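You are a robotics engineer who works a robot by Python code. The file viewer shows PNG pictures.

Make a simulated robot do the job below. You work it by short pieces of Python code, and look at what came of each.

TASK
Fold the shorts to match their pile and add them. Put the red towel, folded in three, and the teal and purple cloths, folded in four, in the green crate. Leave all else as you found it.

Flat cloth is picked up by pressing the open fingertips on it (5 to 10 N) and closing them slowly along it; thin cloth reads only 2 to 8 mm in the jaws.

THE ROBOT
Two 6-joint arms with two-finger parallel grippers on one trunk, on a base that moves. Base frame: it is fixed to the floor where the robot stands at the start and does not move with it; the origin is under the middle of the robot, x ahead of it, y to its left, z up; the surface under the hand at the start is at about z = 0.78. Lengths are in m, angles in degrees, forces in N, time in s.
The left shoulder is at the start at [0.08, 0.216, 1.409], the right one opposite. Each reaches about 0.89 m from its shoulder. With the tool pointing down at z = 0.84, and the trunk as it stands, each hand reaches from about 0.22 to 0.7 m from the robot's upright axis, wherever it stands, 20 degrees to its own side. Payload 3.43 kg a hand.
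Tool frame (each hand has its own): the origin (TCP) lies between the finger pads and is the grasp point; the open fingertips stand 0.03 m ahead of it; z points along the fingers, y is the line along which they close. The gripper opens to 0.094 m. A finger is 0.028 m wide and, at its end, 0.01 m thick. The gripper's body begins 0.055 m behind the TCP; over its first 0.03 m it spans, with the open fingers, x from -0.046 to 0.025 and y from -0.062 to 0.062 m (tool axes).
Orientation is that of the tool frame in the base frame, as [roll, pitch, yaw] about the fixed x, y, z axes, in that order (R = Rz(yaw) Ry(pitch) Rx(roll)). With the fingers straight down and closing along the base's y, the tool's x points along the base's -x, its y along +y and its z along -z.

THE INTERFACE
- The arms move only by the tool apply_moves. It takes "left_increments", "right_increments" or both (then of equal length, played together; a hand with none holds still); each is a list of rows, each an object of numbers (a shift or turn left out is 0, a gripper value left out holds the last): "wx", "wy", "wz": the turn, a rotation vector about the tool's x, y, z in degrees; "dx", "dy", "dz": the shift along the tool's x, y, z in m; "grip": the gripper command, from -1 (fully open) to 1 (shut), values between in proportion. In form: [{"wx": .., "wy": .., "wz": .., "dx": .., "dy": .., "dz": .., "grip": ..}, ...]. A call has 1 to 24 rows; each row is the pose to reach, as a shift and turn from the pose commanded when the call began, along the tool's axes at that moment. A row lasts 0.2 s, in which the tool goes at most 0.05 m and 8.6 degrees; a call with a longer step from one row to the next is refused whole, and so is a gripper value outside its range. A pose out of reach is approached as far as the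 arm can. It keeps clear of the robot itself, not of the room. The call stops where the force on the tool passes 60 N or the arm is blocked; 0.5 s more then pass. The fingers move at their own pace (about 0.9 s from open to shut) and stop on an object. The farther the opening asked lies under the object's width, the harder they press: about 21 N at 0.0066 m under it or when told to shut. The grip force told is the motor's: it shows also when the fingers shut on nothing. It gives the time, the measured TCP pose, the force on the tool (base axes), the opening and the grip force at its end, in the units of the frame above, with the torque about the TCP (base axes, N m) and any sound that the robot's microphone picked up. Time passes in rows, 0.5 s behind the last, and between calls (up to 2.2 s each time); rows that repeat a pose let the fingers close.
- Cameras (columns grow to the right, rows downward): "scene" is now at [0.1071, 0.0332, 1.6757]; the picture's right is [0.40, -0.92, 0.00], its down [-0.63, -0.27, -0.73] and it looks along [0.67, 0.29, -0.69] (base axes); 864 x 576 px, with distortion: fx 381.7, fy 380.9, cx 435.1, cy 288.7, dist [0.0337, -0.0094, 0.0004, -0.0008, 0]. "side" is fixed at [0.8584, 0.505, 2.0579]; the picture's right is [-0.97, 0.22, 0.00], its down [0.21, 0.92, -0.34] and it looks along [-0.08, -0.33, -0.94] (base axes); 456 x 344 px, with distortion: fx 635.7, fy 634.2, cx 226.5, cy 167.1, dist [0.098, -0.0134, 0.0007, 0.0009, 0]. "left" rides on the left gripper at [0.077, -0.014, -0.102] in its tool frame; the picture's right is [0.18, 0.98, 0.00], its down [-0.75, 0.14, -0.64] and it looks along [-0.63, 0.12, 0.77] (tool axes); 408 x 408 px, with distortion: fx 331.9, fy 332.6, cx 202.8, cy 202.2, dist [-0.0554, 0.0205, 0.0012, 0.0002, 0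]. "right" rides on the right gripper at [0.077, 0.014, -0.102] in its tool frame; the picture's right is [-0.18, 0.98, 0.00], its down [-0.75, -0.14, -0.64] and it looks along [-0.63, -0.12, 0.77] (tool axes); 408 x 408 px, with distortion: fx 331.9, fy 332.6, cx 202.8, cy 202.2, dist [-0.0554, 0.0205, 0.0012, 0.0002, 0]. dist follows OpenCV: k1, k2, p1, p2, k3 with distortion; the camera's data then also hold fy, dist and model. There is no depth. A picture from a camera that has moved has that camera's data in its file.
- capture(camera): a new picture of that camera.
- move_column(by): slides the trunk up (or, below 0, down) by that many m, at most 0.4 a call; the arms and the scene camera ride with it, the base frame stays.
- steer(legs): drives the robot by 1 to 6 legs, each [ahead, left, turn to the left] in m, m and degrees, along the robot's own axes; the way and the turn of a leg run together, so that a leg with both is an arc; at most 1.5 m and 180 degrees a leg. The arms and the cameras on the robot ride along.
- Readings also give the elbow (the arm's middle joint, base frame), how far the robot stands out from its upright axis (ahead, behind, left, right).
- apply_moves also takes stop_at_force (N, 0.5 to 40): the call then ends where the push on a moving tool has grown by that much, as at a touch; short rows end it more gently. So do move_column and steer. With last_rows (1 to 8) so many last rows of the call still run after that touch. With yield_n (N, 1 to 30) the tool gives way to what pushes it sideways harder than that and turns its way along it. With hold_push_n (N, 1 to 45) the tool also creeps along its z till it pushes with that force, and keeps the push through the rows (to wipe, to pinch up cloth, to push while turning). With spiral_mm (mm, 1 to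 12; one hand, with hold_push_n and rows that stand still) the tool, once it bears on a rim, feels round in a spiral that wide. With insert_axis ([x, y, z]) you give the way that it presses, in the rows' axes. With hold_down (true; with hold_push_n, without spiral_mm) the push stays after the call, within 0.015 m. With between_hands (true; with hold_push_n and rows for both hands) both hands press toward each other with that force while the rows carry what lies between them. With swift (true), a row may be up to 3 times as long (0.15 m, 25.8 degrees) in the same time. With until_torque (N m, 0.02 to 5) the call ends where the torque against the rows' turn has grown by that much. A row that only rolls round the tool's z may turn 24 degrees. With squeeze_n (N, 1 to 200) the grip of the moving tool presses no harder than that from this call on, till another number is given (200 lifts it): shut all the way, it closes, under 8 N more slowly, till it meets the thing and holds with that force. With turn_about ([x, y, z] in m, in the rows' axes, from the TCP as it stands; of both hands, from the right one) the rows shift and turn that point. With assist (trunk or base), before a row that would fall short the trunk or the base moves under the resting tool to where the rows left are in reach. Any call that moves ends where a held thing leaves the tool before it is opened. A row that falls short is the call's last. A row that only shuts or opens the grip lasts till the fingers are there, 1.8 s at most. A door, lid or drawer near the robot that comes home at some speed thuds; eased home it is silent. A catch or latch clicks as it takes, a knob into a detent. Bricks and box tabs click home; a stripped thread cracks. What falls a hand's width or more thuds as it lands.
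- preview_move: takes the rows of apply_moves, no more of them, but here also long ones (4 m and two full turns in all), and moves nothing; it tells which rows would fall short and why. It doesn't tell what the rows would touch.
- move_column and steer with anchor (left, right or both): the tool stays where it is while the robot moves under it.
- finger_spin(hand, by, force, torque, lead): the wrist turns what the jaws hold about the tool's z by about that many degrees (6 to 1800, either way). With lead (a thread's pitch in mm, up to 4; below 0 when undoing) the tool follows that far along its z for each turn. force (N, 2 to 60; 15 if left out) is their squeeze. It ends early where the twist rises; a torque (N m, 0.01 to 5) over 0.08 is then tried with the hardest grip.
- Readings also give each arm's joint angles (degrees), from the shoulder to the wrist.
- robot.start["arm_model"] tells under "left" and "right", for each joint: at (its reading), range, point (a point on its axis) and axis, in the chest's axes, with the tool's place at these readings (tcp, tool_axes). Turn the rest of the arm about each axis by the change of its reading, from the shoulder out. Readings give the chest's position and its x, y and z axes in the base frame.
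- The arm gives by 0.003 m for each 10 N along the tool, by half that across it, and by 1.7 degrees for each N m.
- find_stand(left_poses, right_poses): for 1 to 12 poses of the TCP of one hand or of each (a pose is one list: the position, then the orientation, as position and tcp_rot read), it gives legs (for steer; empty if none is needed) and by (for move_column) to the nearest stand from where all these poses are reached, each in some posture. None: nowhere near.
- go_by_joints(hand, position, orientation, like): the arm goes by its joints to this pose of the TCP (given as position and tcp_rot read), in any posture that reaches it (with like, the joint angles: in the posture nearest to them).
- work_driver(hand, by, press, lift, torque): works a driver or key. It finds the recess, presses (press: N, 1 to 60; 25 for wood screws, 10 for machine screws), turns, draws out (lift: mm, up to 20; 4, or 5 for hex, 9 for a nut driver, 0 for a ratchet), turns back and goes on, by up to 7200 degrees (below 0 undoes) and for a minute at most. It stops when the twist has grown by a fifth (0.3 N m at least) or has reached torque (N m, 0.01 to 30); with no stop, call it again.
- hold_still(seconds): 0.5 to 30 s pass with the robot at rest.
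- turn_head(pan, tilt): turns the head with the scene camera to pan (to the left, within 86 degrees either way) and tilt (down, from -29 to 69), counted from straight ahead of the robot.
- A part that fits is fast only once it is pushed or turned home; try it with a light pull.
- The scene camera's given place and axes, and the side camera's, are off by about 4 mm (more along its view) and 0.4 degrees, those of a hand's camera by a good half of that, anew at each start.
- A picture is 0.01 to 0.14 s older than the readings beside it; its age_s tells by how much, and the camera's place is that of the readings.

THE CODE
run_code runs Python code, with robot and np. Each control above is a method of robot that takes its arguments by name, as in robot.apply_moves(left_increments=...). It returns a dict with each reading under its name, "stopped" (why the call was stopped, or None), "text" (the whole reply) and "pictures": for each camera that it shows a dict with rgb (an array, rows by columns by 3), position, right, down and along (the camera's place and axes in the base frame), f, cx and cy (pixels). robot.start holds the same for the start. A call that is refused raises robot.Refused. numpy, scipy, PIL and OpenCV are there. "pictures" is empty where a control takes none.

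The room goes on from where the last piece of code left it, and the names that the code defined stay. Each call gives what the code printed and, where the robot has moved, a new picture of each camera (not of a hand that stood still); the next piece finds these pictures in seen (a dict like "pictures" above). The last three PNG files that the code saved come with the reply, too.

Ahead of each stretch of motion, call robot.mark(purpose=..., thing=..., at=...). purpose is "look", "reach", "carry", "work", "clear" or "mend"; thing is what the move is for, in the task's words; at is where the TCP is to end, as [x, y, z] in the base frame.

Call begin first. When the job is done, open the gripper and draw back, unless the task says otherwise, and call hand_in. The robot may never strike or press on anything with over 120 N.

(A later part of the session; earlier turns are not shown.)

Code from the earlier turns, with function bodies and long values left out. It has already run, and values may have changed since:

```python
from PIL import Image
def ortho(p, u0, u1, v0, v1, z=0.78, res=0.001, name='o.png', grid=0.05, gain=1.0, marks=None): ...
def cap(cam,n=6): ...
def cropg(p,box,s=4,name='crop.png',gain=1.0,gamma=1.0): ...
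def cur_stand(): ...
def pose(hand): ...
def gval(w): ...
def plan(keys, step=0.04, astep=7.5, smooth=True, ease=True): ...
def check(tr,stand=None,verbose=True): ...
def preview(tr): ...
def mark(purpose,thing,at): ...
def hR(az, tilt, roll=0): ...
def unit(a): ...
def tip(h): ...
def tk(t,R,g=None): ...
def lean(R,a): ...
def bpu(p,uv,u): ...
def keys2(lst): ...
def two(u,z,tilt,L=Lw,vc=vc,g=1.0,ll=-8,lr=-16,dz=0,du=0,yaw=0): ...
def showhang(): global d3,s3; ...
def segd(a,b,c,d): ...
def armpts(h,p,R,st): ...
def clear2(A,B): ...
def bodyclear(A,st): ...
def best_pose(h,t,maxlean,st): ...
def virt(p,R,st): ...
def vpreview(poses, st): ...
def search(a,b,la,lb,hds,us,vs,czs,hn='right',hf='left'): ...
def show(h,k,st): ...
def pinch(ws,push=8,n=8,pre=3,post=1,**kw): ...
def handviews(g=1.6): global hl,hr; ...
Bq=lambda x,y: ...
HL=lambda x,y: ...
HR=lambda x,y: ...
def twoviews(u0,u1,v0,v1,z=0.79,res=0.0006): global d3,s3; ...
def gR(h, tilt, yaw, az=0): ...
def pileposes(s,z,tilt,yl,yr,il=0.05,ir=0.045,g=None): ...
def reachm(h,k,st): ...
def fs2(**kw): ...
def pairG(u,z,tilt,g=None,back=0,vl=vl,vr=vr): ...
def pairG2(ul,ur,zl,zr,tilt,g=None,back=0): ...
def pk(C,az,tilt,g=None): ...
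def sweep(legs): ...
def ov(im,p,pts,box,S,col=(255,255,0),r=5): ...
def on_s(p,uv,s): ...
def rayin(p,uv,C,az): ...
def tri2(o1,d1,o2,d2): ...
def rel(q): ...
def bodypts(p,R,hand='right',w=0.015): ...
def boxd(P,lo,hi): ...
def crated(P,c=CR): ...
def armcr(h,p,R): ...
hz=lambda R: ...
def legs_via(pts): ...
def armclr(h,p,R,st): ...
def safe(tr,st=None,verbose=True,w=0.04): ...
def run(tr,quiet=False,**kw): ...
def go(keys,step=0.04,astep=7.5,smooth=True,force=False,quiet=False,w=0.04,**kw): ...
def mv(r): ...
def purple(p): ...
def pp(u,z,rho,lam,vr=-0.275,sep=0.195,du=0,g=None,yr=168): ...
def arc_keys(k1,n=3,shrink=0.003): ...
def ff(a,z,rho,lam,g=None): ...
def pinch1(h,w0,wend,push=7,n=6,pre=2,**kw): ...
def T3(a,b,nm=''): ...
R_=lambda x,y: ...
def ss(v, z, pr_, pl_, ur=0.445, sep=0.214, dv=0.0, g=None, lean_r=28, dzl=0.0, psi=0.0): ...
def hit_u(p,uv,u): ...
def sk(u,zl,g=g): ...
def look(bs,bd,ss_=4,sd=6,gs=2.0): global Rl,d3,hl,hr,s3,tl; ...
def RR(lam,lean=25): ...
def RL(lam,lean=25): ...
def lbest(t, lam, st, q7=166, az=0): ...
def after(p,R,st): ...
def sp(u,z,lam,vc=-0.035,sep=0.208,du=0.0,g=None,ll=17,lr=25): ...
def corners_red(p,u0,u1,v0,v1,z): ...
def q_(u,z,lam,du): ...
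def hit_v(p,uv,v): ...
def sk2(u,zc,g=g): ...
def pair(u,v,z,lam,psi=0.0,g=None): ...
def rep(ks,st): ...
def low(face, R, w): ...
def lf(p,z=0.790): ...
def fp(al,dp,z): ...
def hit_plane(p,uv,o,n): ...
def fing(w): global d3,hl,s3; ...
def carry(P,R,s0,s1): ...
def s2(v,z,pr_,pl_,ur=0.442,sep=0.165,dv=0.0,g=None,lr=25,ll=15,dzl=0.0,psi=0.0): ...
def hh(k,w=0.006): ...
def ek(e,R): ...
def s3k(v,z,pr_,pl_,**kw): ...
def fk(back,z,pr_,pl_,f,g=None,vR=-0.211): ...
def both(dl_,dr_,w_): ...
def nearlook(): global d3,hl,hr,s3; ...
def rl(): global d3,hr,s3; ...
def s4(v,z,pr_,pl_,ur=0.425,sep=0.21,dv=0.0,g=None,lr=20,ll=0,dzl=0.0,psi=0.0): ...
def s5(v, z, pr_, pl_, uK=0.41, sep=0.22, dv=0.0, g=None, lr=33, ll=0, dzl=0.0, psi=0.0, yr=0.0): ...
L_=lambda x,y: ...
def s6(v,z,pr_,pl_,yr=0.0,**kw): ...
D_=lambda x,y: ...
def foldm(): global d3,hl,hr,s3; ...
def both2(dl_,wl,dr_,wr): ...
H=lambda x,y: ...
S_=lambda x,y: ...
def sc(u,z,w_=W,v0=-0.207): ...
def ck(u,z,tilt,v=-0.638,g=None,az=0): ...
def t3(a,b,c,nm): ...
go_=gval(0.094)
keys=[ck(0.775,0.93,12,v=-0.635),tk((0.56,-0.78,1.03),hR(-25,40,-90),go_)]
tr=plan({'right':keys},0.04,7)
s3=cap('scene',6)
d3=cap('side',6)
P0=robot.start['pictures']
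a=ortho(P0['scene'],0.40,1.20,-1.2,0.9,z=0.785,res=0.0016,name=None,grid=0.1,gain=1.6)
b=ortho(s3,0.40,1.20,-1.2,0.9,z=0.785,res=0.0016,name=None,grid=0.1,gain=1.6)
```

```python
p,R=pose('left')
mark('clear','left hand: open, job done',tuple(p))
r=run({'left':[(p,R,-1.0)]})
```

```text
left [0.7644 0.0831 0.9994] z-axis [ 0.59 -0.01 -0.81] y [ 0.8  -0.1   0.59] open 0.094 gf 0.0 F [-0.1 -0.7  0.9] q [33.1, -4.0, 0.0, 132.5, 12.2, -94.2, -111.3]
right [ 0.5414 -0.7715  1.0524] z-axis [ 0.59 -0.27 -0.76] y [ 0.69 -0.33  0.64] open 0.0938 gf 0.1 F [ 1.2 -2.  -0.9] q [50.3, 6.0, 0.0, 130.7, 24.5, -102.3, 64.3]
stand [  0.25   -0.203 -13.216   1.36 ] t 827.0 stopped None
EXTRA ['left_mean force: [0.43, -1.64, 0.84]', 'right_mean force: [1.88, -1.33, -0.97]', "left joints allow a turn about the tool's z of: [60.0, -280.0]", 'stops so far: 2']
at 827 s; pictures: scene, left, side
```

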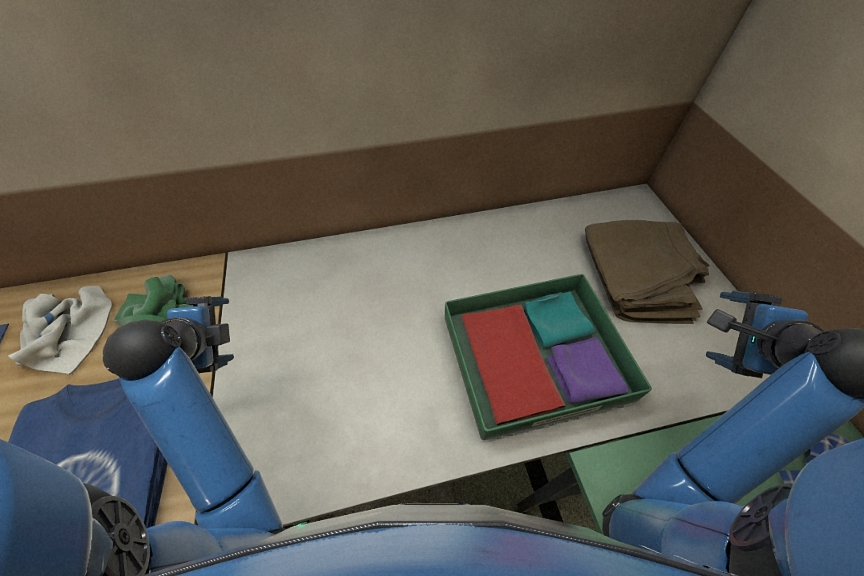

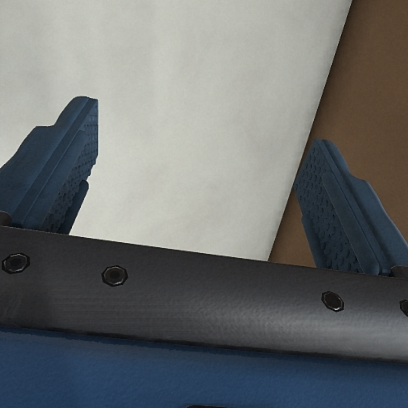

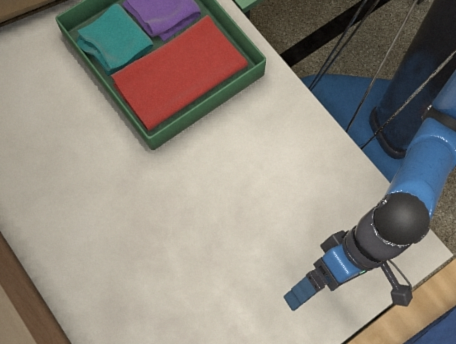

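Request:
hand_in()

```text
Handed in.
```

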